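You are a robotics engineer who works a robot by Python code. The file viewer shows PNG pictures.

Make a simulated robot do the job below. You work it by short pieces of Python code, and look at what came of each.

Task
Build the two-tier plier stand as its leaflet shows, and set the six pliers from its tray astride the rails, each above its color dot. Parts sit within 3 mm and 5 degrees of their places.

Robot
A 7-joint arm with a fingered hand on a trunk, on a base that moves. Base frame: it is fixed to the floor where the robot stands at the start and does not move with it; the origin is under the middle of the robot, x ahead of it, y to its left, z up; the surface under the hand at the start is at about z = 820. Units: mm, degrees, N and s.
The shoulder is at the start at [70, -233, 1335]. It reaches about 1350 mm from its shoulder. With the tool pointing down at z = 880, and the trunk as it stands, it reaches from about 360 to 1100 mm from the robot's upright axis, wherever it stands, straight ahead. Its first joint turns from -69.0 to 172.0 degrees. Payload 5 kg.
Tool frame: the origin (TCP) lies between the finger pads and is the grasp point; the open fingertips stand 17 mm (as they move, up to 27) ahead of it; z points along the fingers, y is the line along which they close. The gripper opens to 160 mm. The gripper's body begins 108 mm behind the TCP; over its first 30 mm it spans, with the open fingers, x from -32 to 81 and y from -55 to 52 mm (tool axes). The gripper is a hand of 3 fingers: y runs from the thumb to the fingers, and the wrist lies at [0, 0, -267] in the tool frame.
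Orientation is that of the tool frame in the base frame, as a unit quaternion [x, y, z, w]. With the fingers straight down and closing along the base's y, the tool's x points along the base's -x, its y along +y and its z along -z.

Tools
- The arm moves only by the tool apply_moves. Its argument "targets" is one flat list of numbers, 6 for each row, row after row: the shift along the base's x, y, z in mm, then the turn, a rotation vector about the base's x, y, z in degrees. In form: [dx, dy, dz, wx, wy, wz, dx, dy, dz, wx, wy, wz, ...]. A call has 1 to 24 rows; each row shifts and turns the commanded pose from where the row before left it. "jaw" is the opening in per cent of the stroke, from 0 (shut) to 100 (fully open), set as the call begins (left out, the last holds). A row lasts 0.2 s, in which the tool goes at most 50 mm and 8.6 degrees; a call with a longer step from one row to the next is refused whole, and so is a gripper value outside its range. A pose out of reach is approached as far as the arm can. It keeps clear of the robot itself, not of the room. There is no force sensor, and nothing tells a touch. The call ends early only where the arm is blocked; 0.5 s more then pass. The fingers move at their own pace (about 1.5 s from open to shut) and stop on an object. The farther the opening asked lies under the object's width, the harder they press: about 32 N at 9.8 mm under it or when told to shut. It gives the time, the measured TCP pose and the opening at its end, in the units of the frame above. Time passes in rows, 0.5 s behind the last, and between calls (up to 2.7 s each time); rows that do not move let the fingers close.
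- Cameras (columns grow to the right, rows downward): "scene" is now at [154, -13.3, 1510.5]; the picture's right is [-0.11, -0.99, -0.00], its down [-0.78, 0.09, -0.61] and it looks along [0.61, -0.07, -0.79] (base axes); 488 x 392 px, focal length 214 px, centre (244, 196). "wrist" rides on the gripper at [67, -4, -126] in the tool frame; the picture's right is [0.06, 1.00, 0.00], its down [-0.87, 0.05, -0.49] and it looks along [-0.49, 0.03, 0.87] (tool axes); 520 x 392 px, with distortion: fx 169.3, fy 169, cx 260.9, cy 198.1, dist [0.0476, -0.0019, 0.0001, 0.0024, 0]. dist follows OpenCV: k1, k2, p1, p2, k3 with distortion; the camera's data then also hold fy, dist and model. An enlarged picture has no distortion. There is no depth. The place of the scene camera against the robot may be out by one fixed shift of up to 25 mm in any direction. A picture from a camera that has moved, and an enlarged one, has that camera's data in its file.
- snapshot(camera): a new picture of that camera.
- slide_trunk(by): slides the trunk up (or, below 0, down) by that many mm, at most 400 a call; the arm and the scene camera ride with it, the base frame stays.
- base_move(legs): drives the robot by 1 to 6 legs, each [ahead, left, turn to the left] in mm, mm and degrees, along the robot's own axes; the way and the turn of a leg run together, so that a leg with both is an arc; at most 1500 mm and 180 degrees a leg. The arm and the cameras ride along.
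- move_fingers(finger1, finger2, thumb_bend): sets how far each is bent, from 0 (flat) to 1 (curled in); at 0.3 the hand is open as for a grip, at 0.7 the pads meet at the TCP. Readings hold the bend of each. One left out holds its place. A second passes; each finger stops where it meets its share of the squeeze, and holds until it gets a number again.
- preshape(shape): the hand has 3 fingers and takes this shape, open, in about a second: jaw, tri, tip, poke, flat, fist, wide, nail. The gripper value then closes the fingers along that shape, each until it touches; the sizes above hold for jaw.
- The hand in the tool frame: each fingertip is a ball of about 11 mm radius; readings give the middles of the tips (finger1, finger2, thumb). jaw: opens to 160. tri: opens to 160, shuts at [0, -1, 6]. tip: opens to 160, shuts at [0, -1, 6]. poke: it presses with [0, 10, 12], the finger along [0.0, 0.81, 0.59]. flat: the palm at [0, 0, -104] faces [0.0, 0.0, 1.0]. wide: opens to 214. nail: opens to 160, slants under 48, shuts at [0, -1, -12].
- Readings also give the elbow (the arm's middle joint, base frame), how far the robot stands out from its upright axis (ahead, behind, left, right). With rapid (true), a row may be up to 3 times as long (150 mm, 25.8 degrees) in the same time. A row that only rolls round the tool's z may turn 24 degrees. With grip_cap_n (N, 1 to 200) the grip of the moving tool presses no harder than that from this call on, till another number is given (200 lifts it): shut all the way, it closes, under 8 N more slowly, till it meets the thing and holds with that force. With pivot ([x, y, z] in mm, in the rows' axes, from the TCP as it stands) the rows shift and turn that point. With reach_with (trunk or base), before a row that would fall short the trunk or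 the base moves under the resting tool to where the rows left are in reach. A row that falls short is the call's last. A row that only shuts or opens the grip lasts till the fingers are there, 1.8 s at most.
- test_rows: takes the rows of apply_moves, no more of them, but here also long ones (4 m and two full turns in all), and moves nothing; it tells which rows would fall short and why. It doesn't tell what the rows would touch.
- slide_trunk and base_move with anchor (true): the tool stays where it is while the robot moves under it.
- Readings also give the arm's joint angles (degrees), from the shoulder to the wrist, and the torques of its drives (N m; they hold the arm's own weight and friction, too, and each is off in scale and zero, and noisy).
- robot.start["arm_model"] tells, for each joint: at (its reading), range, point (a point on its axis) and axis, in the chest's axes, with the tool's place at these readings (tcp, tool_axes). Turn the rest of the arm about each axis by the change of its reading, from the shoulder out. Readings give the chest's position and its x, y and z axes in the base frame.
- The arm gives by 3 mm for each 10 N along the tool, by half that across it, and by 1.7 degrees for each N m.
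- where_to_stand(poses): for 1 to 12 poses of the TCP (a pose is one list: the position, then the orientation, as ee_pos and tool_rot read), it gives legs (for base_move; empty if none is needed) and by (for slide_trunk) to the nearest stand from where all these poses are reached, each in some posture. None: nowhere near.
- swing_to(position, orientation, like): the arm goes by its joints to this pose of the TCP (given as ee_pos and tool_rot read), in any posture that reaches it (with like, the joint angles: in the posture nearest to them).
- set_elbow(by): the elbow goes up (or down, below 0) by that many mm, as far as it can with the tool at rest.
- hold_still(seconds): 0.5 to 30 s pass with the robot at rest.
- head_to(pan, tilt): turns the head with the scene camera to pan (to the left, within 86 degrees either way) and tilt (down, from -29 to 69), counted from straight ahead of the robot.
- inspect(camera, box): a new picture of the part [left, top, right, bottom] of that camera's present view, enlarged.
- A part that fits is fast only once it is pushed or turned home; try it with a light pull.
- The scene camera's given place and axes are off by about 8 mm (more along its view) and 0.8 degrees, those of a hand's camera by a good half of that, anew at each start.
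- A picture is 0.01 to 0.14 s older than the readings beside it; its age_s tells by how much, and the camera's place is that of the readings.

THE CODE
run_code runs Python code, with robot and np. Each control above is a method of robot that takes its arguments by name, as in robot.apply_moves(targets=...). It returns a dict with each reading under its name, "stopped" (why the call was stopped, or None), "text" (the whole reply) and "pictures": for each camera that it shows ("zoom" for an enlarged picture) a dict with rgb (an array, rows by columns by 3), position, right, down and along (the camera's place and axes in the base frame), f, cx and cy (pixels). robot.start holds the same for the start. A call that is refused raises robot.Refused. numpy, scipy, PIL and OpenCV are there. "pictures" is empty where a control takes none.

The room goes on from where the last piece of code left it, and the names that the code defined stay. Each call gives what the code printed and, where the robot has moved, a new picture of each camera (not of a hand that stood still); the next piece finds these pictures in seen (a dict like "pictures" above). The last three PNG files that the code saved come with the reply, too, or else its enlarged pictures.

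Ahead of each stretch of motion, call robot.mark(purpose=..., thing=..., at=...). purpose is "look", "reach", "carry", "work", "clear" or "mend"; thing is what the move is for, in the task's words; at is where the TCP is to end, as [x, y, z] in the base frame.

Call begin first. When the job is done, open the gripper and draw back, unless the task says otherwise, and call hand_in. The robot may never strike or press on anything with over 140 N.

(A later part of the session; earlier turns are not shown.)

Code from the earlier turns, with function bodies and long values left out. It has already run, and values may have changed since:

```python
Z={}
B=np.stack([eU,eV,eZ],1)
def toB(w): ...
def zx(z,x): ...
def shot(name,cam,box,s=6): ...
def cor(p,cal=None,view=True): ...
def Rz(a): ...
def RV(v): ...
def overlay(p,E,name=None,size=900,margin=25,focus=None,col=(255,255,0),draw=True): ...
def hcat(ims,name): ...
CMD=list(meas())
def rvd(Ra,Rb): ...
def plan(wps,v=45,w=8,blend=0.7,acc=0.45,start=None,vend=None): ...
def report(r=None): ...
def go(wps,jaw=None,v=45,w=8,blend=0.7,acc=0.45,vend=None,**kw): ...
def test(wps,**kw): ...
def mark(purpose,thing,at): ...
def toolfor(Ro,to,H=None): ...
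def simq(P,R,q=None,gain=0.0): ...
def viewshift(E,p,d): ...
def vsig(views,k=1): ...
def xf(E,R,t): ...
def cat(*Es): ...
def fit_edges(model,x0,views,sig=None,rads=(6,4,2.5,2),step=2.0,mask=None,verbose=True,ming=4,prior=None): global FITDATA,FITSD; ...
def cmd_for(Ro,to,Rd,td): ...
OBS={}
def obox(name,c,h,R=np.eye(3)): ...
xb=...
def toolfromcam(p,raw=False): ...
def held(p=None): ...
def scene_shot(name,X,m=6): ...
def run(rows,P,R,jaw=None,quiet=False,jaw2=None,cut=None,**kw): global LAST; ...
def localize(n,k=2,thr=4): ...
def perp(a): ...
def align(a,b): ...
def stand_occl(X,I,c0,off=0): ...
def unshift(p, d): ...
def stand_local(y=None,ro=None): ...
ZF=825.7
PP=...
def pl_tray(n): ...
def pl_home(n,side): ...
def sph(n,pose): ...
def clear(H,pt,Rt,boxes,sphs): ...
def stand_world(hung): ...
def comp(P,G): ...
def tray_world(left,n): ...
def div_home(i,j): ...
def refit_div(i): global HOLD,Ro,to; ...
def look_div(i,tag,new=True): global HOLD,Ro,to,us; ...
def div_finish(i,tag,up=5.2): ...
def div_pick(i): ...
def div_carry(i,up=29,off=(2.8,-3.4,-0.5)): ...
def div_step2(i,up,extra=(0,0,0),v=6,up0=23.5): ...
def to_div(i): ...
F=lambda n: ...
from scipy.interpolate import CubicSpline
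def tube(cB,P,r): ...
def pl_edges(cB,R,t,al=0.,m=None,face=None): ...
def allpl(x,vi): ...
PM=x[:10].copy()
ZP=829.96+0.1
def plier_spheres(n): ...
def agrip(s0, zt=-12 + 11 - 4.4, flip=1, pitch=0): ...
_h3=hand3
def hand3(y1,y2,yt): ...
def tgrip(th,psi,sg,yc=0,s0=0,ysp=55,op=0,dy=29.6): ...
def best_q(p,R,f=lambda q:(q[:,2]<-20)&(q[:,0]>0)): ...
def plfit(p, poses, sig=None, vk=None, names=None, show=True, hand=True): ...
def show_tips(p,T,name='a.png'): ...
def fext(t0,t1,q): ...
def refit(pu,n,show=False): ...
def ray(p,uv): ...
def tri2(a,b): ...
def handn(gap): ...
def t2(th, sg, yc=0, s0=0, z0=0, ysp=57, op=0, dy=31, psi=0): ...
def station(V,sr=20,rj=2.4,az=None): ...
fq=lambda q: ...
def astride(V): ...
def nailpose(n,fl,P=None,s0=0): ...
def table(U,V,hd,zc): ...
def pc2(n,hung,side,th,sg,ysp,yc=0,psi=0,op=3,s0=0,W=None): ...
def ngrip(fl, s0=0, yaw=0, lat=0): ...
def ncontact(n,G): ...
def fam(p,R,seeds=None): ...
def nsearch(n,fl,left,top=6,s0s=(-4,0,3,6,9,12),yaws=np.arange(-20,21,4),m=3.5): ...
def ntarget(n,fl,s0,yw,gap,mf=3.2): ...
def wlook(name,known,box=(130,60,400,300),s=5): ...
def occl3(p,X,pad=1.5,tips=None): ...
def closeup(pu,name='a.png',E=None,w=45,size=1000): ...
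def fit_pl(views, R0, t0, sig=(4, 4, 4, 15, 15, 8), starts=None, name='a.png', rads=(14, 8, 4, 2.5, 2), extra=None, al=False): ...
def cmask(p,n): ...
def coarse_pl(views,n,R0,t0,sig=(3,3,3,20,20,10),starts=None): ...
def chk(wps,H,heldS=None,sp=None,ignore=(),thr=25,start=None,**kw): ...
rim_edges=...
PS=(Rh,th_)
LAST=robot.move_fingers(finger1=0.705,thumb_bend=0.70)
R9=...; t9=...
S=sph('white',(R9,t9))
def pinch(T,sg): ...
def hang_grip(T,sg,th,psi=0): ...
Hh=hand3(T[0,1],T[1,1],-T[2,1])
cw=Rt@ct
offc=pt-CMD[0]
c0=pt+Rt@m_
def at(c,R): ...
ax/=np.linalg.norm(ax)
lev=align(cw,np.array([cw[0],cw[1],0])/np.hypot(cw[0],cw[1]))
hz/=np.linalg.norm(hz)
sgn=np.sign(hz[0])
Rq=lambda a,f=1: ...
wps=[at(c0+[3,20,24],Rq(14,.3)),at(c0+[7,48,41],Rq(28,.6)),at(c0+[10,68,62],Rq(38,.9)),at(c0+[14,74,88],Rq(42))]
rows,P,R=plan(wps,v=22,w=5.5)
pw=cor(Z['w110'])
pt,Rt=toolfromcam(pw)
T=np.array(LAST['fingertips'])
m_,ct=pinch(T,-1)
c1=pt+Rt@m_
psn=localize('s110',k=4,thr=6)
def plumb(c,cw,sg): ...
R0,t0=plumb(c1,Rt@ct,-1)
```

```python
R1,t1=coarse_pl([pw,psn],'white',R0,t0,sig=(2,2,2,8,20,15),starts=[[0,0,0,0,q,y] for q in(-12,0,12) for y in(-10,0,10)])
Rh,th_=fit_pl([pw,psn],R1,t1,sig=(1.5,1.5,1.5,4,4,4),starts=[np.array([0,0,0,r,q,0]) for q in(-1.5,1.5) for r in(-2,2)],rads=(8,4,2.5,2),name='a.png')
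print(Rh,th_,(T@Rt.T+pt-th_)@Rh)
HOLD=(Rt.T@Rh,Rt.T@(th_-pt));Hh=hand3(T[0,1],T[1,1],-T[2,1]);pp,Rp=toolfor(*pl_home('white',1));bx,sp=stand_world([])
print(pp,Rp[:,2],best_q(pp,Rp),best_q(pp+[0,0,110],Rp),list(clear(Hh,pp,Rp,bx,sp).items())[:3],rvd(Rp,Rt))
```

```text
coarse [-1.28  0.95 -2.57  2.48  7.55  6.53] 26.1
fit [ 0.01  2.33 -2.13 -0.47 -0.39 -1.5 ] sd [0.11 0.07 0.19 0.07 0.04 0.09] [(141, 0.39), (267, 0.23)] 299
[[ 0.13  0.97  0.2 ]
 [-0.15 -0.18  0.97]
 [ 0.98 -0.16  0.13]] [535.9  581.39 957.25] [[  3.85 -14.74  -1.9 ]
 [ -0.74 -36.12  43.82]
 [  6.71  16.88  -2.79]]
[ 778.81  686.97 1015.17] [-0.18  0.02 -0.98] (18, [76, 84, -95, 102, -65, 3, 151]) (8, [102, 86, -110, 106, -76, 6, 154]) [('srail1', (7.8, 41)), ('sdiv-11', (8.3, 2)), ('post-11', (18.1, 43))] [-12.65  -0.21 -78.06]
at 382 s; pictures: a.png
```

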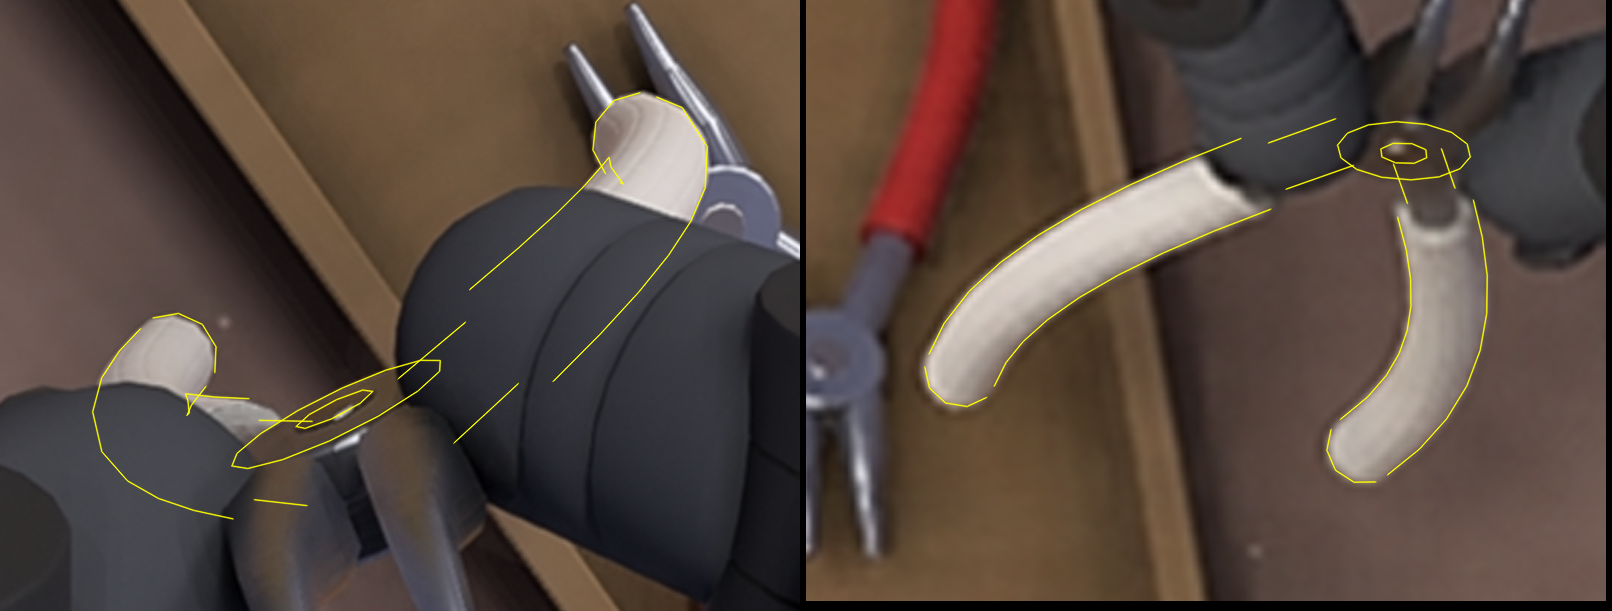

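```python
Roff=Rt@CMD[1].T;OFFS=np.array([-2.7,3.0,-1.])
hov=pp-OFFS+[0,0,100];Rc_=Roff.T@Rp;hs=sph('white',HOLD)
Ri=lambda f:RV(rvd(Rc_,CMD[1])*f)@CMD[1]
wps=[(CMD[0]+[18,12,55],Ri(.15)),(CMD[0]+[95,62,140],Ri(.62)),(hov+[-55,-6,10],Ri(.97)),(hov,Rc_)]
m=chk(wps,Hh,hs,{'red':sph('red',pl_tray('red'))},v=30,w=6,thr=40);t=test(wps,v=30,w=6)
if m>8 and 'every row' in t['text']:
    mark('carry','white pliers',pp);go(wps,v=30,w=6,acc=0.35,vend=0.2)
def hanglook(tag,n,sg,prior=None,coarse=True,name='a.png'):
    global pw,psn,pt,Rt,T,HOLD,Hh,Rh,th_
    Z['w'+tag]=shot('w'+tag,'wrist',[110,50,420,350],s=4);pw=cor(Z['w'+tag]);pt,Rt=toolfromcam(pw);T=np.array(LAST['fingertips']);Hh=hand3(T[0,1],T[1,1],-T[2,1])
    scene_shot('s'+tag,np.array([pt+[-60,0,40],pt+[60,0,40],[700,560,820],[985,560,820],[985,760,1020],[700,760,1020]]),m=10);psn=localize('s'+tag,k=4,thr=6)
    R1,t1=prior or held(pw)
    if coarse: R1,t1=coarse_pl([pw,psn],n,R1,t1,sig=(2,2,2,4,10,5),starts=[[0,0,0,0,q,0] for q in(-6,0,6)])
    ex=lambda p,X:stand_hide(p,X)
    Rh,th_=fit_pl([pw,psn],R1,t1,sig=(1.5,1.5,1.5,4,4,4),starts=[np.array([0,0,0,r,q,0]) for q in(-1.2,1.2) for r in(-2,2)],rads=(8,4,2.5,2),name=name,extra=ex)
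    HOLD=(Rt.T@Rh,Rt.T@(th_-pt));Rd,td=pl_home(n,np.sign(Rh[0,2]))
    print('off',pt-CMD[0],'pivot',th_,'to home',td-th_,rvd(Rd,Rh),'\npinch',((T@Rt.T+pt-th_)@Rh)[[1 if sg>0 else 0,2]].round(1).tolist())
def stand_hide(p,X):
    c=toB(p['position']);bad=np.zeros(len(X),bool)
    for k,(o,h,Rb) in OBS.items():
        if not k.startswith(('post','srail','sdiv','spin')): continue
        a=(c-o)@Rb;d=(X-c)@Rb;d=np.where(abs(d)<1e-9,1e-9,d);t1=(-h-0.8-a)/d;t2=(h+0.8-a)/d
        lo=np.minimum(t1,t2).max(1);hi=np.maximum(t1,t2).min(1);bad|=(lo<hi)&(lo<1)&(hi>0)
    return bad
hanglook('111','white',-1)
```

```text
17 rows; nearest (mm,row,part): {'post-11': (22.5, 15.25, 99), 'sdiv-11': (23.7, 17, 99), 'spin2': (23.8, 15.25, 99), 'srail1': (25.9, 17, 99), 'tR': (28.7, 0.25, 99)}
17 rows: every row is in reach
fingertips at the last pose, as now bent (base frame): [[1009.0, -279.0, 1107.0], [1052.0, -306.0, 1102.0], [982.0, -296.0, 1109.0]]
t 386.2 pos [ 777.56  686.35 1114.2 ] err [-3.95  2.38 -1.97] rot err [-0.17 -0.08  0.47] gap 17.1 stopped None 
 q [80.2, 85.8, -86.6, 107.2, -77.5, 4.7, 154.6] tau [22.56, 6.82, 19.97, 2.75, 0.69, -0.07, 0.14] 
 tips [[15.1, 17.2, 9.4], [-14.4, 58.3, 6.4], [0.9, -11.0, 6.0]] [0.66, 0.46, 0.7]
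localize s111 8 specks [ 1.16  2.88 -0.02] [ 0.01 -0.02  0.02] med px 0.12
coarse [-0.29 -0.63 -0.25  1.94 -0.09  0.89] 19.4
fit [ 0.41  0.59  0.92 -1.17  0.75 -0.76] sd [0.06 0.12 0.15 0.08 0.05 0.1 ] [(135, 0.76), (258, 0.36)] 235
off [-3.94  1.63 -2.15] pivot [ 773.16  693.24 1102.89] to home [  1.17   1.53 -99.46] [ 0.26  0.66 -1.12] 
pinch [[3.2, -14.8, -1.8], [6.1, 16.8, -3.1]]
at 386 s; pictures: scene, wrist, a.png
```

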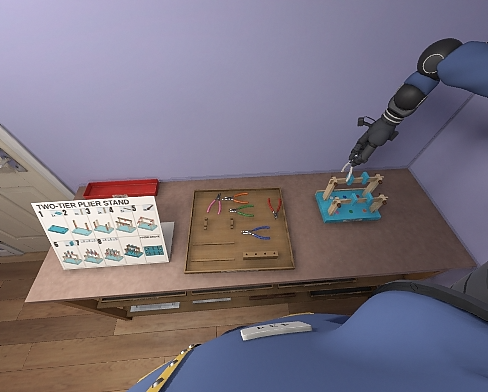

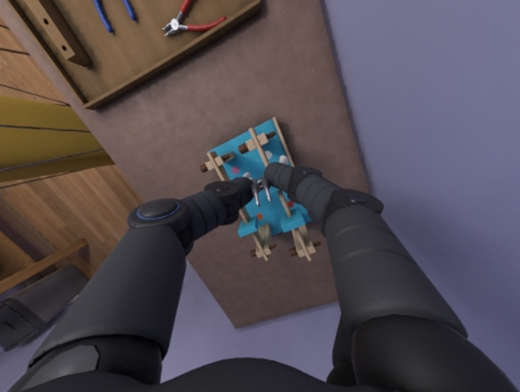

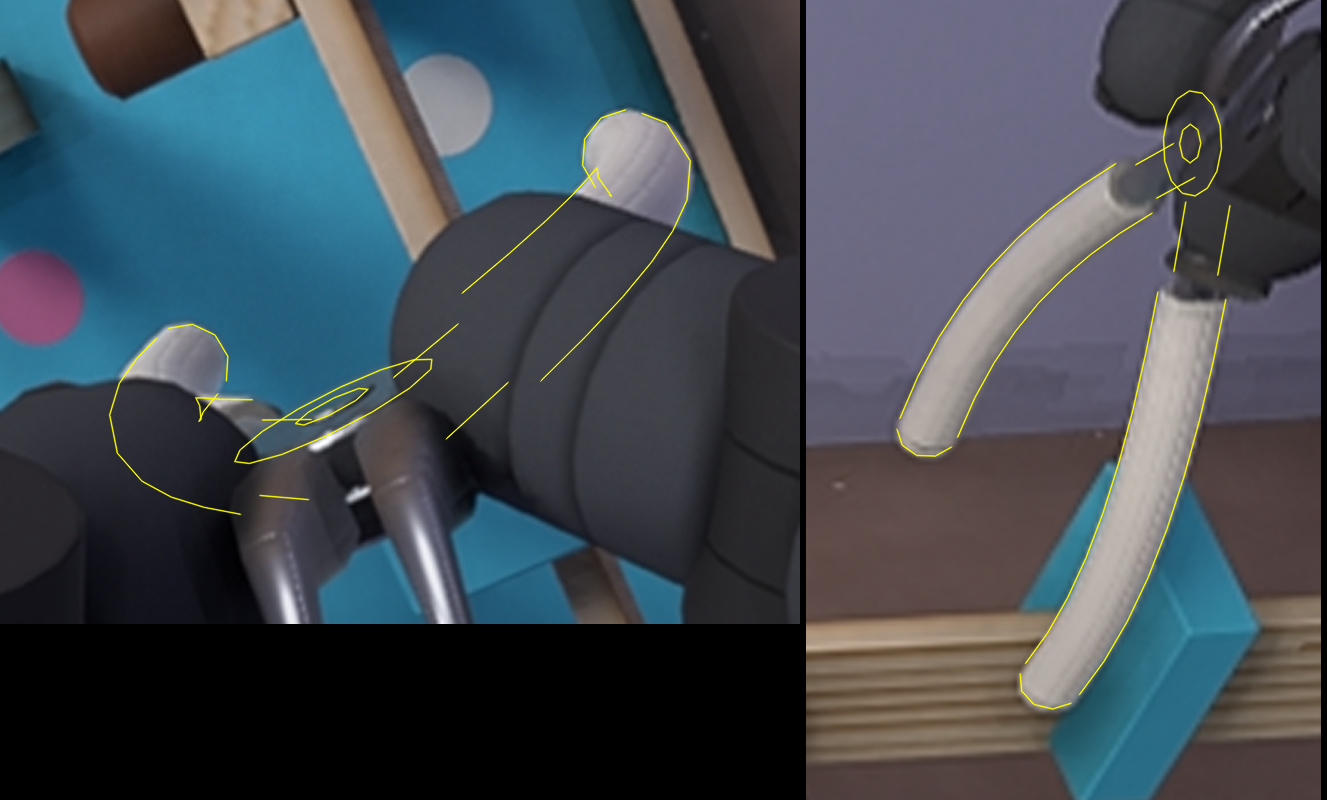

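```python
Rd,td=pl_home('white',1);tg,Rg=cmd_for(Rh,th_+[0.6,0.8,0],Rd,td+[0,0,8])
go([(tg+[0,0,45],Rg),(tg,Rg)],v=22,vend=0.25)
def standcam(p,show=None):
    SL=xf(stand_local(),Rz(xb[3]),xb[:3]);c0=toB(p['position']);Sp=sph(CUR,held(p)) if CUR else np.zeros((0,4))
    Sp=np.concatenate([Sp]+[sph(n,HUNG[n]) for n in HUNG])
    def mask(vi,X,uv,I):
        d=X-c0;L=np.linalg.norm(d,axis=1);d/=L[:,None];C=Sp[:,:3]-c0;t=d@C.T;pr=np.sqrt(np.maximum((C**2).sum(1)[None]-t*t,0))
        return ~(occl3(p,X,2)|stand_occl(X,I,c0,0)|((pr<Sp[None,:,3]+2.5)&(t<L[:,None]+5)).any(1))
    best=None;e1,e2=perp(B.T@np.array(p['along']))
    for s in[(0,0),(1.6,0),(-1.6,0),(0,1.6),(0,-1.6)]:
        x=fit_edges(lambda x,vi:viewshift(SL,p,x),np.r_[e1*s[0]+e2*s[1],0,0,0],[p],sig=vsig([p],3),rads=(5,3,2,2),ming=2.5,step=1.5,mask=mask,verbose=False)
        e=FITDATA[1][0];sc=(FITDATA[0][0][4]*np.exp(-(e/0.7)**2)).sum()
        if best is None or sc>best[0]: best=(sc,x,len(e),np.median(abs(e)))
    print('standcam',p['cam'],best);return unshift(p,best[1])
def seatlook(tag,n,sg,name='a.png'):
    global pw,psn,pt,Rt,T,HOLD,Hh,Rh,th_
    Z['w'+tag]=shot('w'+tag,'wrist',[110,30,420,380],s=4);pw=standcam(cor(Z['w'+tag]));pt,Rt=toolfromcam(pw);T=np.array(LAST['fingertips']);Hh=hand3(T[0,1],T[1,1],-T[2,1])
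    scene_shot('s'+tag,np.array([pt+[-60,0,40],pt+[60,0,40],[700,560,820],[985,560,820],[985,760,1020],[700,760,1020]]),m=10);psn=standcam(localize('s'+tag,k=4,thr=6))
    R1,t1=held(pw) if CUR else HUNG[n]
    Rh,th_=fit_pl([pw,psn],R1,t1,sig=(1.5,1.5,1.5,4,4,4),starts=[np.array([0,0,0,r,q,y]) for q in(-1.5,1.5) for r,y in((-2,-1.5),(2,1.5),(2,-1.5),(-2,1.5))],rads=(10,6,4,2.5,2),name=None,extra=stand_hide)
    SL=xf(stand_local(),Rz(xb[3]),xb[:3])
    hcat([overlay(p,cat(SL,pl_edges(toB(p['position']),Rh,th_)),None,800,focus=np.r_[sph(n,(Rh,th_))[:,:3],[th_+[-45,0,0],th_+[45,0,0]]],margin=35) for p in(pw,psn)],name)
    if CUR: HOLD=(Rt.T@Rh,Rt.T@(th_-pt))
    Rd,td=pl_home(n,np.sign(Rh[0,2]))
    print('off',pt-CMD[0],'pivot',th_,'to home',td-th_,rvd(Rd,Rh),'\npinch',((T@Rt.T+pt-th_)@Rh)[[1 if sg>0 else 0,2]].round(1).tolist())
CUR='white';HUNG={}
seatlook('112','white',-1)
```

```text
t 388.0 pos [ 777.1   684.86 1022.3 ] err [-4.93  0.38 -2.28] rot err [-0.01 -0.    0.42] gap 17.1 stopped None 
 q [74.6, 84.6, -91.3, 104.7, -67.0, 2.2, 153.6] tau [22.38, 11.89, 18.4, 2.43, 0.72, 0.47, -0.06] 
 tips [[15.1, 17.2, 9.4], [-14.4, 58.3, 6.4], [0.9, -11.0, 6.0]] [0.66, 0.46, 0.7]
standcam wrist (np.float64(638.496975265638), array([ 0.09, -0.31, -0.23, -0.1 ,  0.2 , -0.2 ]), 1049, np.float64(0.37641567082164784))
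localize s112 7 specks [1.16 2.91 0.01] [ 0.01 -0.02  0.01] med px 0.14
standcam scene (np.float64(1781.7246339839626), array([-0.05, -0.37, -0.85,  0.  , -0.01, -0.  ]), 2285, np.float64(0.2306234289624166))
fit [ 0.29  0.55  0.46 -0.02 -0.75 -0.52] sd [0.07 0.13 0.18 0.1  0.06 0.1 ] [(127, 0.63), (157, 0.19)] 188
off [-4.38  0.52 -2.56] pivot [ 773.6   693.41 1011.46] to home [ 0.73  1.36 -8.04] [ 0.24 -0.64  0.1 ] 
pinch [[2.8, -14.2, -2.1], [5.5, 17.4, -3.4]]
at 388 s; pictures: scene, wrist, a.png
```

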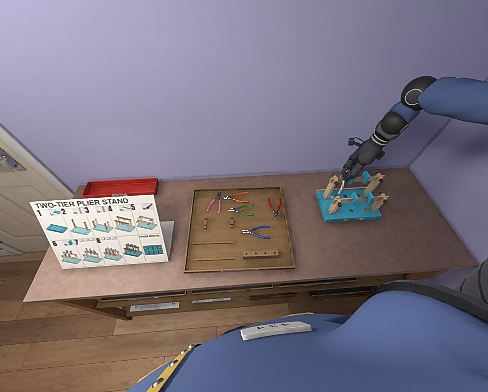

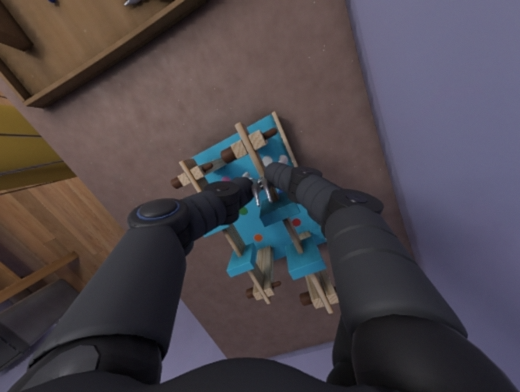

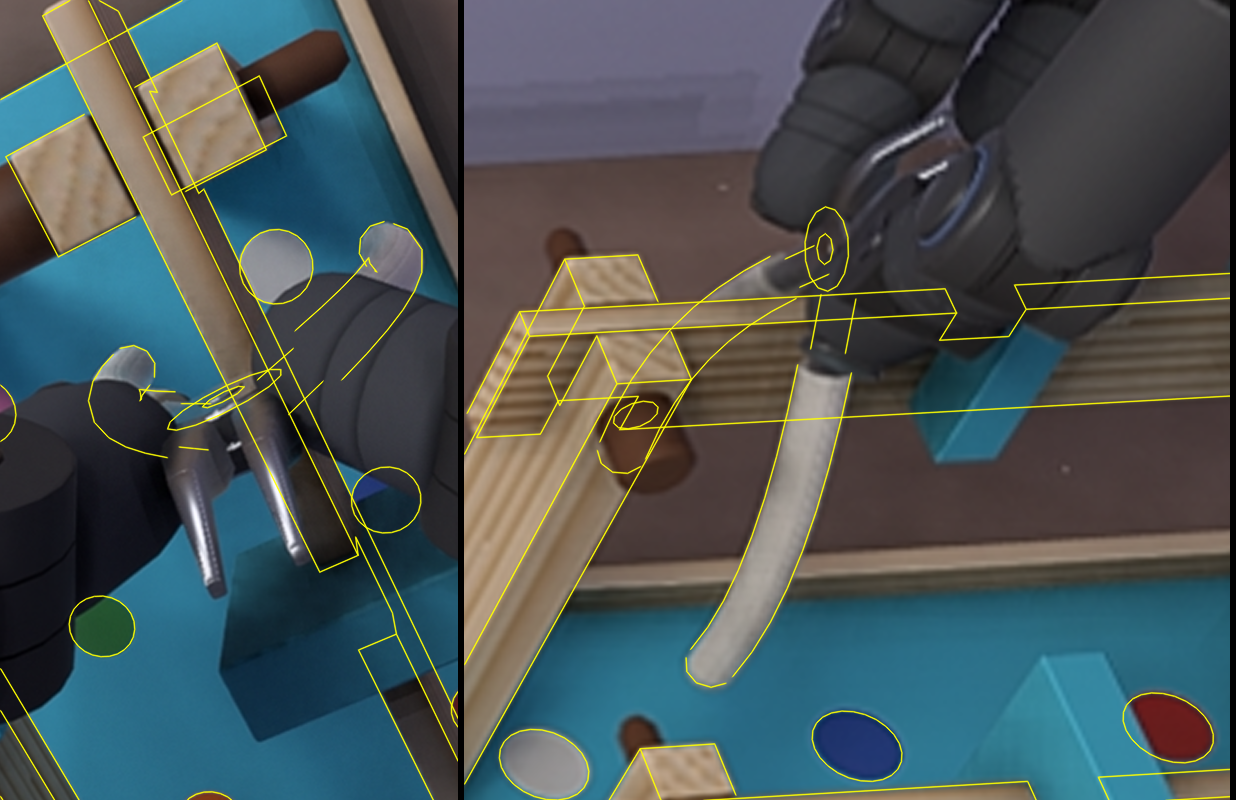

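```python
Rd,td=pl_home('white',1);d=td-th_;t0=LAST['joint torques']
go([(CMD[0]+[d[0],d[1],-4],CMD[1]),(CMD[0]+d+[0,0,-0.3],CMD[1])],v=4,vend=0.3)
print('dF',fext(t0,LAST['joint torques'],LAST['joint angles']))
seatlook('113','white',-1,'b.png')
```

```text
t 389.3 pos [ 778.13  688.58 1013.6 ] err [-4.63  2.74 -2.64] rot err [-0.01 -0.    0.42] gap 17.1 stopped None 
 q [74.0, 84.2, -91.5, 103.9, -66.2, 2.2, 153.1] tau [23.35, 11.46, 18.85, 0.93, 0.88, 0.15, -0.05] 
 tips [[15.1, 17.2, 9.4], [-14.4, 58.3, 6.4], [0.9, -11.0, 6.0]] [0.66, 0.46, 0.7]
dF [-0.92 -1.33 -0.04]
standcam wrist (np.float64(674.2819665648838), array([ 1.68,  1.94,  0.42, -0.46,  0.13, -0.11]), 1256, np.float64(0.4492484967829723))
localize s113 7 specks [1.14 2.88 0.02] [ 0.01 -0.02  0.01] med px 0.13
standcam scene (np.float64(1766.7332454398334), array([-0.32, -0.28, -0.31, -0.02, -0.01,  0.  ]), 2346, np.float64(0.25723674974892224))
fit [-0.24 -0.01  0.41 -0.06  0.07 -0.12] sd [0.07 0.12 0.2  0.09 0.06 0.1 ] [(133, 0.49), (143, 0.23)] 190
off [-3.72  1.05 -2.44] pivot [ 774.73  695.33 1003.7 ] to home [-0.4  -0.56 -0.27] [ 0.07 -0.58  0.09] 
pinch [[2.4, -14.2, -1.9], [5.0, 17.4, -3.2]]
at 389 s; pictures: scene, wrist, b.png
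```

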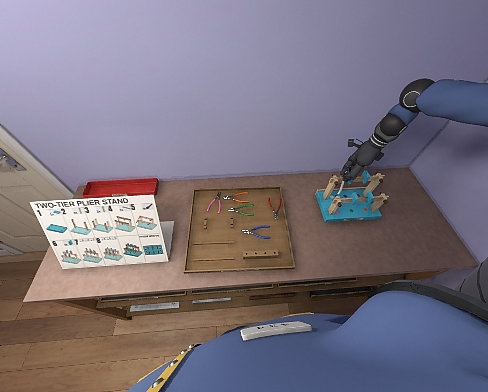

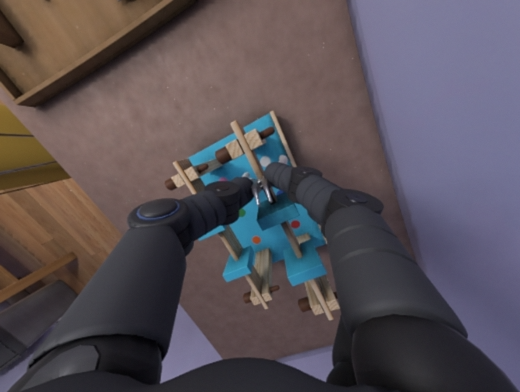

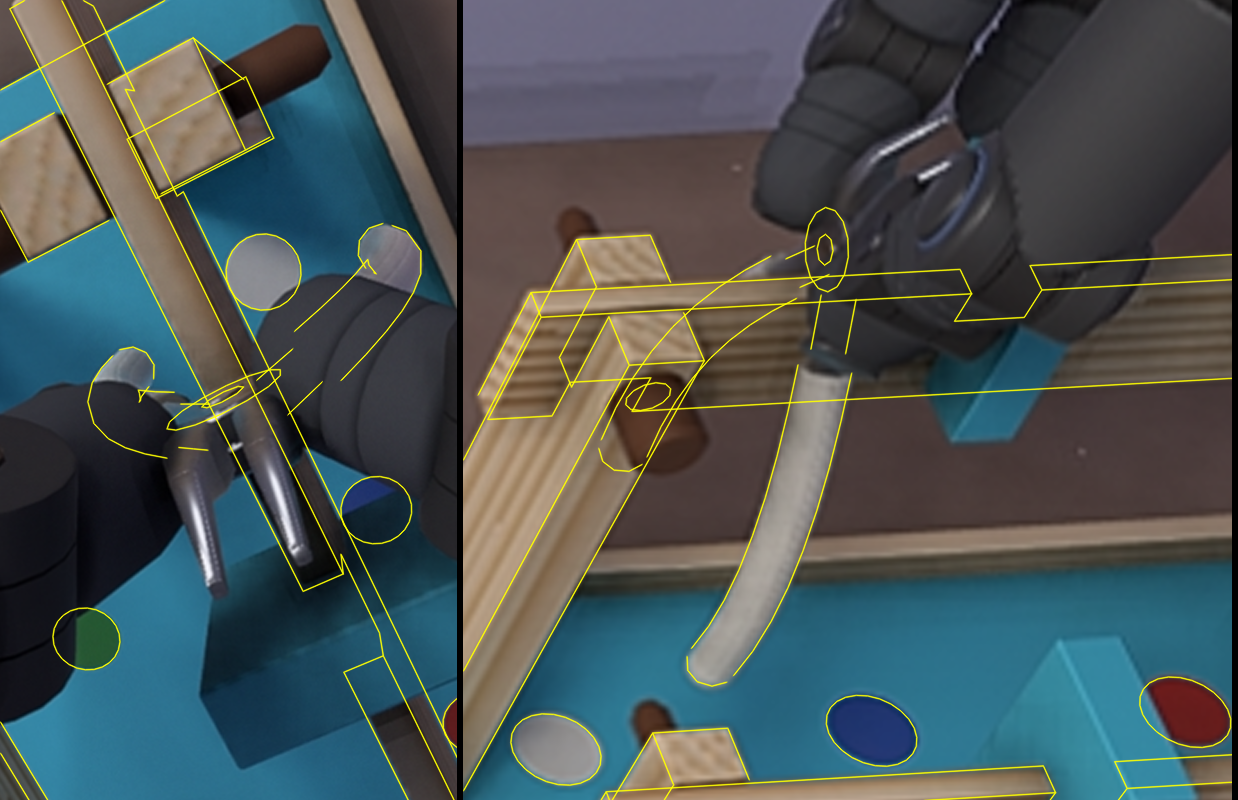

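```python
t0=LAST['joint torques']
go([(CMD[0]+[-0.2,-0.3,-1.2],CMD[1])],v=4)
print('dF',fext(t0,LAST['joint torques'],LAST['joint angles']))
mark('clear','white pliers',CMD[0]+[0,0,50])
LAST=robot.move_fingers(finger1=0.615,thumb_bend=0.655);report()
HUNG['white']=pl_home('white',1);CUR=None
seatlook('114','white',-1,'b.png')
```

```text
t 389.8 pos [ 778.4   687.12 1012.6 ] err [-4.17  1.58 -2.44] rot err [ 0.13 -0.09  0.41] gap 17.1 stopped None 
 q [73.9, 84.2, -91.5, 104.0, -66.1, 2.1, 153.1] tau [24.5, 13.37, 18.28, 3.25, 0.54, -0.03, -0.12] 
 tips [[15.1, 17.2, 9.4], [-14.4, 58.3, 6.4], [0.9, -11.0, 6.0]] [0.66, 0.46, 0.7]
dF [-0.5   1.31 -1.6 ]
t 390.7 pos [ 778.48  687.07 1012.4 ] err [-4.08  1.52 -2.64] rot err [ 0.13 -0.09  0.41] gap 35.2 stopped None 
 q [73.9, 84.2, -91.5, 104.0, -66.1, 2.1, 153.1] tau [24.76, 13.27, 17.3, 2.33, 0.41, 0.29, -0.25] 
 tips [[15.0, 26.0, 6.8], [-14.4, 58.3, 6.4], [0.0, -22.2, 4.9]] [0.62, 0.46, 0.65]
standcam wrist (np.float64(676.0351413753591), array([-0.28,  1.74,  0.92, -0.17,  0.07, -0.16]), 1146, np.float64(0.4359079620718195))
localize s114 7 specks [1.12 3.06 0.06] [ 0.01 -0.02  0.01] med px 0.13
standcam scene (np.float64(1777.4323103276824), array([-0.16, -0.21, -0.79, -0.01, -0.01, -0.  ]), 2258, np.float64(0.23451600005096782))
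fit [ 0.1   0.13 -0.12  0.28  0.13 -0.3 ] sd [0.05 0.1  0.16 0.07 0.05 0.08] [(229, 0.31), (147, 0.31)] 244
off [-3.66  1.34 -1.92] pivot [ 774.43  694.89 1003.31] to home [-0.1  -0.13  0.12] [ 0.29  0.14 -0.28] 
pinch [[4.1, -22.1, 3.4], [6.3, 27.1, -7.7]]
at 391 s; pictures: scene, wrist, b.png
```

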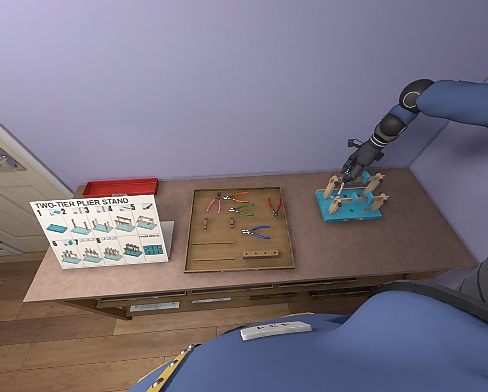

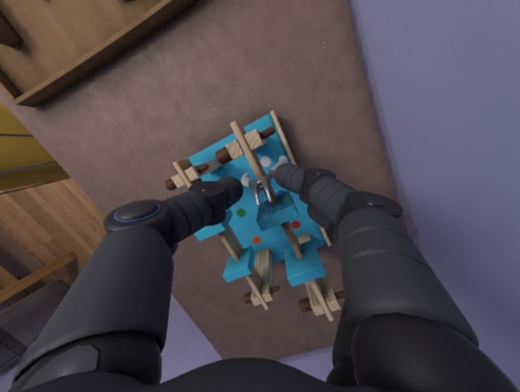

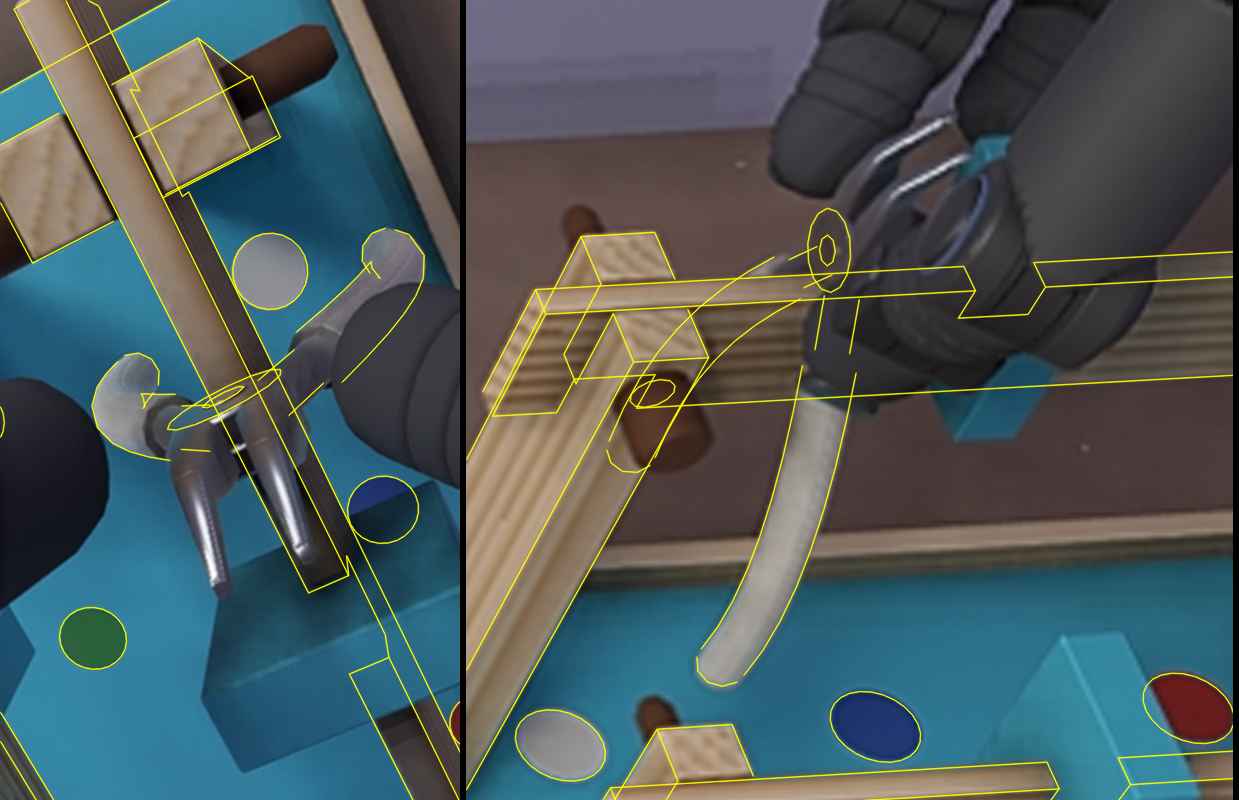

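```python
HUNG['white']=(Rh,th_);left=['red','blue','green','orange','pink']
def ngrip(fl,s0=0,yaw=0,lat=0):
    R=Rz(yaw)@zx([0,0,-1],[fl,0,0]);return R,np.array([s0,lat,-(ZP-ZF)+1.4])
def world(left,skip=None):
    sp={m:sph(m,pl_tray(m)) for m in left if m!=skip};sp.update({'h_'+m:sph(m,HUNG[m]) for m in HUNG if m!=skip});return sp
obox('hold1',[165,590,834.],[7,32,9.]);obox('hold2',[284,589,834.],[7,32,9.])
for s0,yw in((2,6),(3,5),(4,4),(5,3)): print(s0,yw,ncontact('red',ngrip(1,s0,yw)))
GAP=24;G0=ngrip(1,3,6);c=ncontact('red',G0)
# thumb nail 2.5 mm off the disc: ball centre 17.8 from the axis
lat=(GAP/2+12.1)-17.8;Ga=(G0[0],G0[1]+G0[0][:,1]*lat);pa,Ra=comp(pl_tray('red'),Ga);print(lat,pa)
bx,sp=tray_world(left,'red')
for dl,dz in((0,12),(0,4.5),(3,2.5),(6,0),(8,0)): print(dl,dz,list(clear(handn(GAP),pa+Ra[:,1]*dl+[0,0,dz],Ra,bx,sp).items())[:2],clear(handn(GAP),pa+Ra[:,1]*dl+[0,0,dz],Ra,{},{'own':sph('red',pl_tray('red'))}))
OFFN=np.array([-2.8,2.6,-0.8]);pre=pa-OFFN+[0,0,13]
p1=CMD[0]+[2,0,48];Ri=lambda f:RV(rvd(Ra,CMD[1])*f)@CMD[1]
wps=[(p1,CMD[1]),(p1+[-90,-25,8],Ri(.35)),(pre+[25,5,90],Ri(.97)),(pre+[0,0,35],Ra),(pre,Ra)]
chk(wps[:1],Hh,None,world(left));chk(wps[1:],np.r_[Hh,handn(GAP)],None,world(left),start=wps[0]);test(wps);print(plan(wps)[1][:4])
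```

```text
2 6 [14.5, 15.5, 14.5]
3 5 [14.0, 15.5, 14.5]
4 4 [13.75, 15.25, 14.0]
5 3 [13.5, 15.0, 13.75]
6.300000000000001 [483.29 622.73 827.1 ]
0 12 [('tR', (7.4, 3)), ('blue', (34.2, 1))] {'own': (11.4, 3)}
0 4.5 [('tR', (1.0, 3)), ('blue', (30.3, 1))] {'own': (5.4, 3)}
3 2.5 [('tR', (0.6, 3)), ('blue', (29.2, 1))] {'own': (1.9, 3)}
6 0 [('tR', (-0.2, 3)), ('blue', (27.8, 1))] {'own': (-1.8, 3)}
8 0 [('tR', (0.8, 3)), ('blue', (27.6, 1))] {'own': (-2.9, 3)}
3 rows; nearest (mm,row,part): {'h_white': (6.2, 0.25, 1), 'sdiv-11': (8.9, 0.25, 2), 'spin2': (16.4, 0.25, 43), 'srail1': (16.6, 0.25, 41), 'post-11': (18.7, 0.25, 43)}
19 rows; nearest (mm,row,part): {'trayfloor': (-2.7, 19, 43), 'red': (-2.1, 19, 3), 'bench': (-0.2, 19, 41), 'tR': (3.6, 19, 3), 'h_white': (21.0, 0.25, 41), 'green': (24.3, 19, 2)}
20 rows: every row is in reach
fingertips at the last pose, as now bent (base frame): [[755.0, -67.0, 833.0], [759.0, -23.0, 834.0], [796.0, -96.0, 835.0]]
[[ 783.41  685.55 1035.22]
 [ 779.68  684.2  1062.72]
 [ 763.61  679.72 1064.9 ]
 [ 747.23  675.17 1066.36]]
at 391 s; pictures: scene, wrist
```

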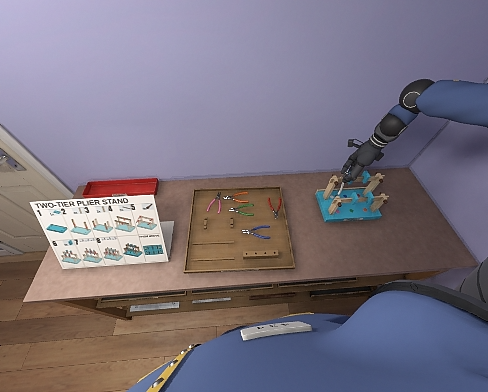

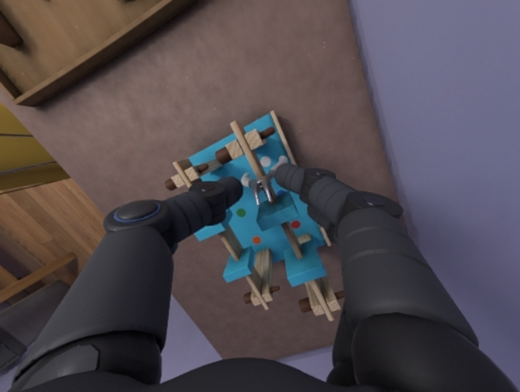

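```python
pre=pa-OFFN+[0,0,22];wps=[(p1,CMD[1]),(p1+[-90,-25,8],Ri(.35)),(pre+[25,5,85],Ri(.97)),(pre+[0,0,30],Ra),(pre,Ra)]
m=chk(wps[:1],np.r_[handn(24),hand3(26,40,22),hand3(23,30,23)],None,world(left))
rows,P,R=plan(wps,vend=0.3)
mark('reach','red pliers',pa)
if m>4: run(rows,P,R,jaw=GAP/1.6,grip_cap_n=14)
else: run(rows,P,R,jaw2=GAP/1.6,cut=2,grip_cap_n=14)
pu=wlook('w115',['red','blue','green'],box=(130,0,480,320),s=4);refit(pu,'red');closeup(pu,'a.png',cat(pl_edges(toB(pu['position']),*pl_tray('red')),rim_edges()),w=60)
```

```text
3 rows; nearest (mm,row,part): {'sdiv-11': (-15.2, 0.25, 2), 'h_white': (3.4, 0.25, 1), 'srail1': (3.7, 0.25, 42), 'spin2': (16.1, 0.25, 43), 'post-11': (18.6, 0.25, 43)}
t 395.7 pos [483.93 621.97 846.5 ] err [-2.17  1.84 -3.4 ] rot err [-0.28 -0.17  0.18] gap 24.5 stopped None 
 q [67.1, 53.8, -100.3, 108.8, -66.4, -22.0, 61.4] tau [37.94, 8.91, 16.28, 8.2, 0.13, -0.1, -0.04] 
 tips [[15.1, 22.2, -11.9], [-15.4, 22.7, -12.0], [0.3, -23.4, -13.7]] [0.7, 0.7, 0.55]
x [ 2.12 -0.65 -0.65  0.36  0.43 -0.11] 
sd [0.15 0.22 0.07 0.08 0.05 0.02] 
 n/med [(357, 0.58)]
true [483.16 621.88 846.76] rot [-0.53 -0.52  0.2 ] off [-2.94  1.76 -3.14]
x [-0.01 -0.04 -2.59] 
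sd [0.05 0.04 0.05] 
 n/med [(204, 0.5)]
red [489.6  626.24 -93.57]
at 396 s; pictures: scene, wrist, a.png
```

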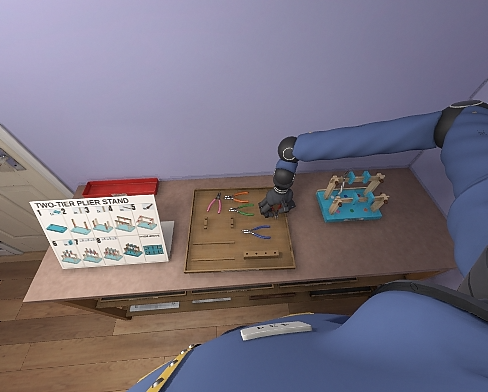

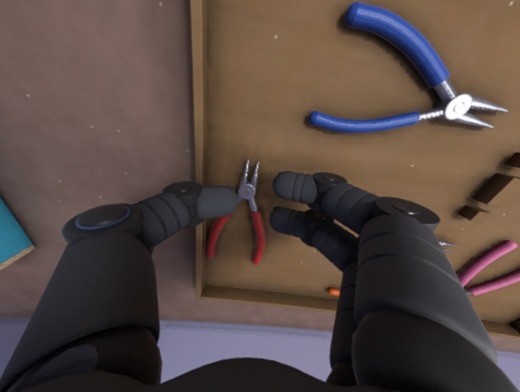

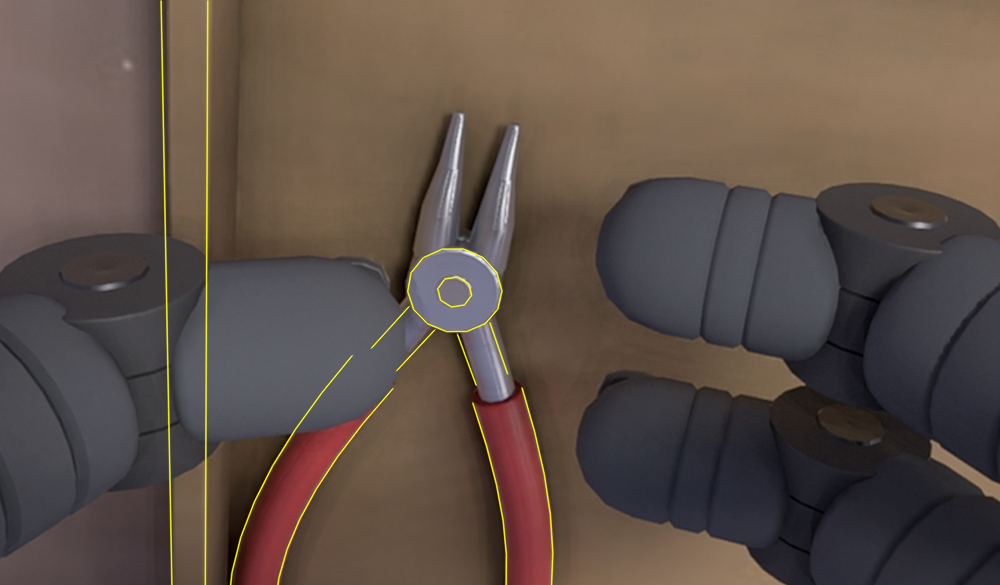

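```python
p=cor(Z['w115']);pu=unshift(p,plfit(p,['red','blue','green'],show=False));pt,Rt=toolfromcam(pu);print(pt,rvd(Rt,CMD[1]));refit(pu,'red')
G0=ngrip(1,3,2);lat=(GAP/2+12.1)-17.6;Ga=(G0[0],G0[1]+G0[0][:,1]*lat);pa,Ra=comp(pl_tray('red'),Ga)
for dl,dz in((0,6),(0,4.5),(3,2.5),(7.5,0)): print(dl,dz,list(clear(handn(GAP),pa+Ra[:,1]*dl+[0,0,dz],Ra,bx,sp).items())[:1])
off=pt-CMD[0];off[2]=-2.0;y=Ra[:,1]
wps=[(pa-off+[0,0,12],Ra),(pa-off+[0,0,5],Ra),(pa-off+y*4+[0,0,2.5],Ra),(pa-off+y*8+[0,0,-2.2],Ra)]
t0=LAST['joint torques'];go(wps,v=5.5,w=4,blend=0.3,vend=0.4);print('dF',fext(t0,LAST['joint torques'],LAST['joint angles']))
pu=wlook('w116',['blue','green'],box=(130,0,520,320),s=4);PP['red']=PP['red']+[-5,0,-7];refit(pu,'red');closeup(pu,'a.png',cat(pl_edges(toB(pu['position']),*pl_tray('red')),rim_edges()),w=60)
```

```text
x [ 2.09  0.36 -0.67 -0.01  0.38 -0.06] 
sd [0.14 0.13 0.07 0.04 0.05 0.02] 
 n/med [(432, 0.49)]
[483.14 621.66 847.21] [-0.16 -0.47  0.15]
x [0.05 0.1  0.04] 
sd [0.04 0.04 0.04] 
 n/med [(206, 0.45)]
red [489.65 626.33 -93.53]
0 6 [('tR', (2.4, 3))]
0 4.5 [('tR', (1.0, 3))]
3 2.5 [('tR', (0.7, 3))]
7.5 0 [('tR', (0.6, 3))]
t 397.5 pos [477.27 623.77 832.1 ] err [-0.65  1.58  5.2 ] rot err [-0.02 -1.67  0.38] gap 25.6 stopped None 
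 q [66.5, 51.5, -100.9, 106.6, -67.0, -22.8, 68.4] tau [30.84, 3.5, 13.59, 5.06, 3.85, 0.36, -0.31] 
 tips [[15.1, 22.2, -11.9], [-15.4, 22.7, -12.0], [-0.2, -28.4, -12.8]] [0.7, 0.7, 0.53]
dF [ 9.26 -3.81 22.12]
x [-0.97  0.28  1.14  0.08 -0.08  0.06] 
sd [0.18 0.14 0.17 0.06 0.08 0.02] 
 n/med [(225, 0.57)]
true [477.73 624.32 833.13] rot [-0.09 -1.64  0.34] off [-0.19  2.13  6.23]
x [5.77 0.24 7.12] 
sd [0.04 0.04 0.04] 
 n/med [(215, 0.39)]
red [490.43 626.57 -93.4 ]
at 397 s; pictures: scene, wrist, a.png
```

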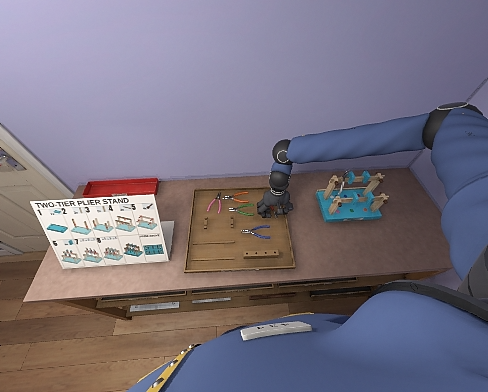

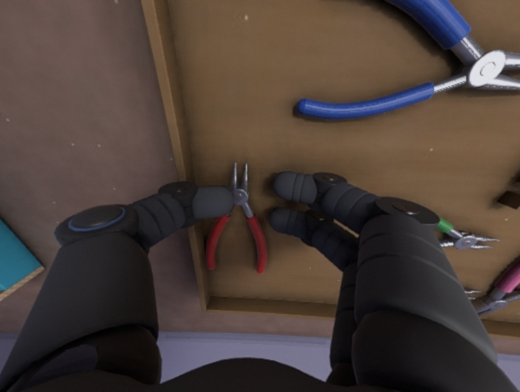

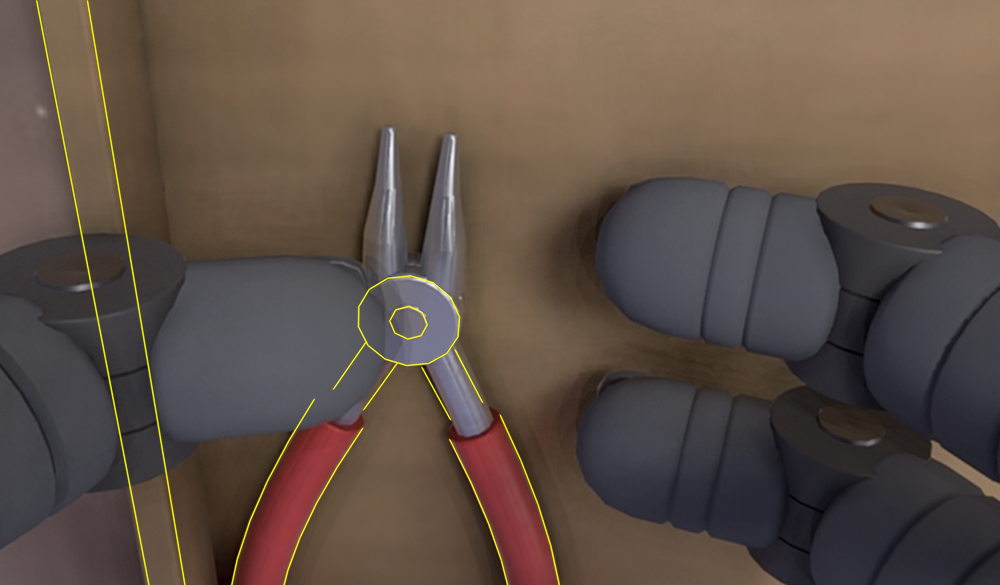

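```python
def handn(gap):
    S=[];d=(gap-22.8)/2
    def link(a,b,ra,rb,tag,n=5):
        for s in np.linspace(0,1,n): S.append((*(np.array(a,float)*(1-s)+np.array(b,float)*s),ra*(1-s)+rb*s,tag))
    for x,tag in((15,1),(-15,2)):
        tip=[x,22.3+d,-12.3];dip=[x,47.3+0.97*d,-18.8-0.15*d];pip=[x,68.5+0.6*d,-55-0.3*d]
        link(tip,dip,10.5,11.7,tag);link(dip,pip,11.7,12.7,tag+10,6);link(pip,[x,35,-112],12.7,13,tag+20,7)
    dip=[0,-46.3-0.97*d,-19.5-0.1*d];pip=[0,-66-0.6*d,-56.5-0.3*d]
    link([0,-23.5-d,-13.2],dip,11.3,12.7,3);link(dip,pip,12.7,14.5,13,6);link(pip,[0,-37,-112],14.5,14,23,7)
    H=_h3(20,20,20);return np.r_[S,H[(H[:,4]>=30)&(H[:,4]<40)]]
def ngrip(fl,s0=0,yaw=0,lat=0):
    R=Rz(yaw)@zx([0,0,-1],[fl,0,0]);return R,np.array([s0,lat,-(ZP-ZF)-0.6])
HCS=CubicSpline([19.46,41.3,65.9,89.26],PM[4:8])
def hgrip(fl,s,mid=0.):
    # thumb inside, fingers outside one handle
    sd=-fl;a=np.array([-(s-15),sd*HCS(s-15),0]);b=np.array([-(s+15),sd*HCS(s+15),0]);x=(a-b)/np.linalg.norm(a-b)*fl
    R=zx([0,0,-1],x);c=(np.array([-s,sd*HCS(s),0])+(a+b)/2)/2;return R,c+[0,0,-(ZP-ZF)-0.6]+R[:,1]*mid
# is the tray still where it was?
scene_shot('s116',np.array([[80,360,826],[540,360,826],[80,790,826],[540,790,826]]),m=6);psn=localize('s116',k=4,thr=6)
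E=cat(*[rim_edges(k) for k in('tR','tL','tF','tB')]);c0=np.array([310,577,0.])
x=fit_edges(lambda x,vi:xf(E,Rz(x[2]),c0-Rz(x[2])@c0+[x[0],x[1],0]),np.zeros(3),[psn],sig=[3,3,1],rads=(6,3,2),ming=3,mask=lambda vi,X,uv,I:~occl3(psn,X,25))
scene_shot('tmp',np.array([[80,360,826],[90,370,826]]));ps0=localize('s110',k=4,thr=6)
PP['red']=np.array([489.65,626.33,-93.5])
for s in(58,64,70,75):
    G=hgrip(1,s);pk,Rk=comp(pl_tray('red'),G);bx,sp=tray_world(left,'red');sp['own']=sph('red',pl_tray('red'));S=sp['own'];L=plier_spheres('red');sp['other']=S[L[:,1]>8]
    print(s,pk,ncontact('red',G)[:2],[(g,list(clear(handn(g),pk,Rk,bx,sp).items())[:4]) for g in(15,)])
```

```text
localize s116 25 specks [ 2.47  2.79 -0.53] [ 0.06 -0.01  0.04] med px 0.16
x [ 0.14 -1.82 -0.29] 
sd [0.03 0.03 0.01] 
 n/med [(1243, 0.43)]
localize s110 14 specks [ 0.76  1.77 -0.81] [ 0.02 -0.1   0.02] med px 0.07
58 [468.66 685.72 825.1 ] [12.5, 12.25] [(15, [('own', (-0.2, 3)), ('other', (-0.2, 3)), ('tR', (2.7, 13)), ('green', (25.1, 12))])]
64 [467.97 691.78 825.1 ] [12.25, 12.25] [(15, [('own', (0.3, 3)), ('other', (0.3, 3)), ('tR', (3.0, 13)), ('green', (26.0, 11))])]
70 [467.67 697.81 825.1 ] [12.25, 12.0] [(15, [('own', (0.7, 3)), ('other', (0.7, 3)), ('tR', (3.1, 13)), ('green', (24.0, 11))])]
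75 [467.73 702.81 825.1 ] [12.25, 12.5] [(15, [('own', (0.8, 3)), ('other', (0.8, 3)), ('tR', (3.1, 13)), ('green', (24.3, 11))])]
at 397 s; pictures: 2275_zoom.png, 2276_zoom.png, 2278_zoom.png
```

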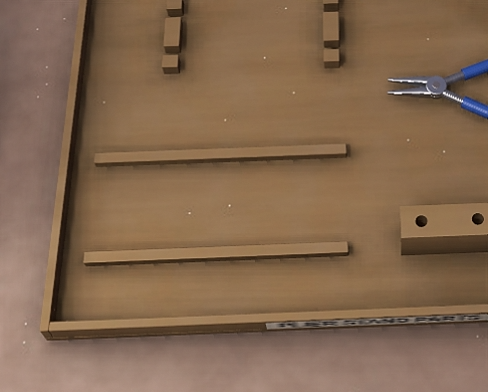

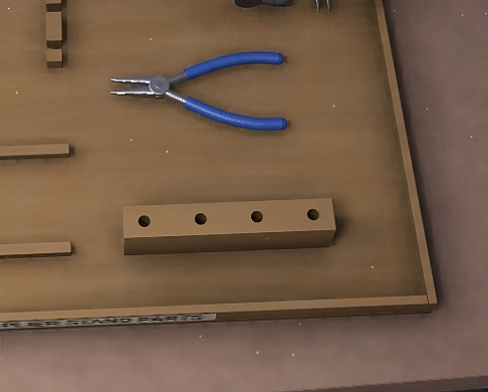

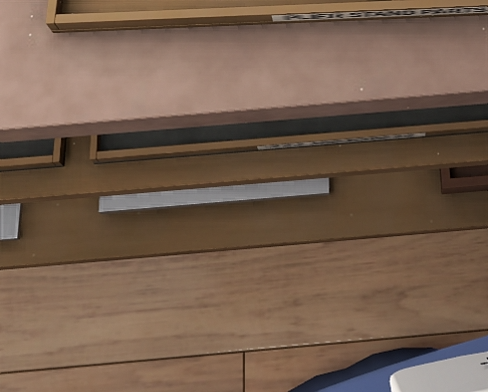

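```python
G=hgrip(1,68,mid=1.0);pk,Rk=comp(pl_tray('red'),G);print(rvd(Rk,CMD[1]))
pre=pk-OFFN+[0,0,17]
wps=[(CMD[0]+[1,0,20],CMD[1]),(pre+[0,-8,6],Rk),(pre,Rk)]
rows,P,R=plan(wps,v=24,w=5,vend=0.35);print(P[:3])
mark('mend','red pliers',pk)
run(rows,P,R,jaw2=12/1.6,cut=2)
pu=wlook('w117',['red','blue','green'],box=(130,0,520,320),s=4);refit(pu,'red');closeup(pu,'a.png',cat(pl_edges(toB(pu['position']),*pl_tray('red')),rim_edges()),w=75)
```

```text
[0.   0.   3.89]
[[478.41 622.29 836.99]
 [477.35 632.7  847.17]
 [474.02 655.05 847.94]]
t 399.6 pos [465.6  694.73 841.3 ] err [-3.92  1.58 -1.6 ] rot err [-0.33  0.09  0.3 ] gap 11.0 stopped None 
 q [68.6, 49.5, -99.6, 98.8, -66.2, -17.4, 58.9] tau [41.85, 8.93, 16.7, 7.36, 0.01, -0.22, 0.16] 
 tips [[15.6, 14.1, -13.5], [-15.4, 15.8, -12.9], [-0.3, -16.7, -13.9]] [0.73, 0.73, 0.59]
x [ 0.21  0.66 -1.18 -0.5   0.17 -0.05] 
sd [0.14 0.32 0.16 0.13 0.05 0.02] 
 n/med [(382, 0.72)]
true [466.6  694.46 843.48] rot [ 0.2  -0.13  0.53] off [-2.92  1.3   0.58]
x [-0.75  0.29 -0.69] 
sd [0.03 0.04 0.04] 
 n/med [(196, 0.62)]
red [488.9  626.62 -94.19]
at 400 s; pictures: scene, wrist, a.png
```

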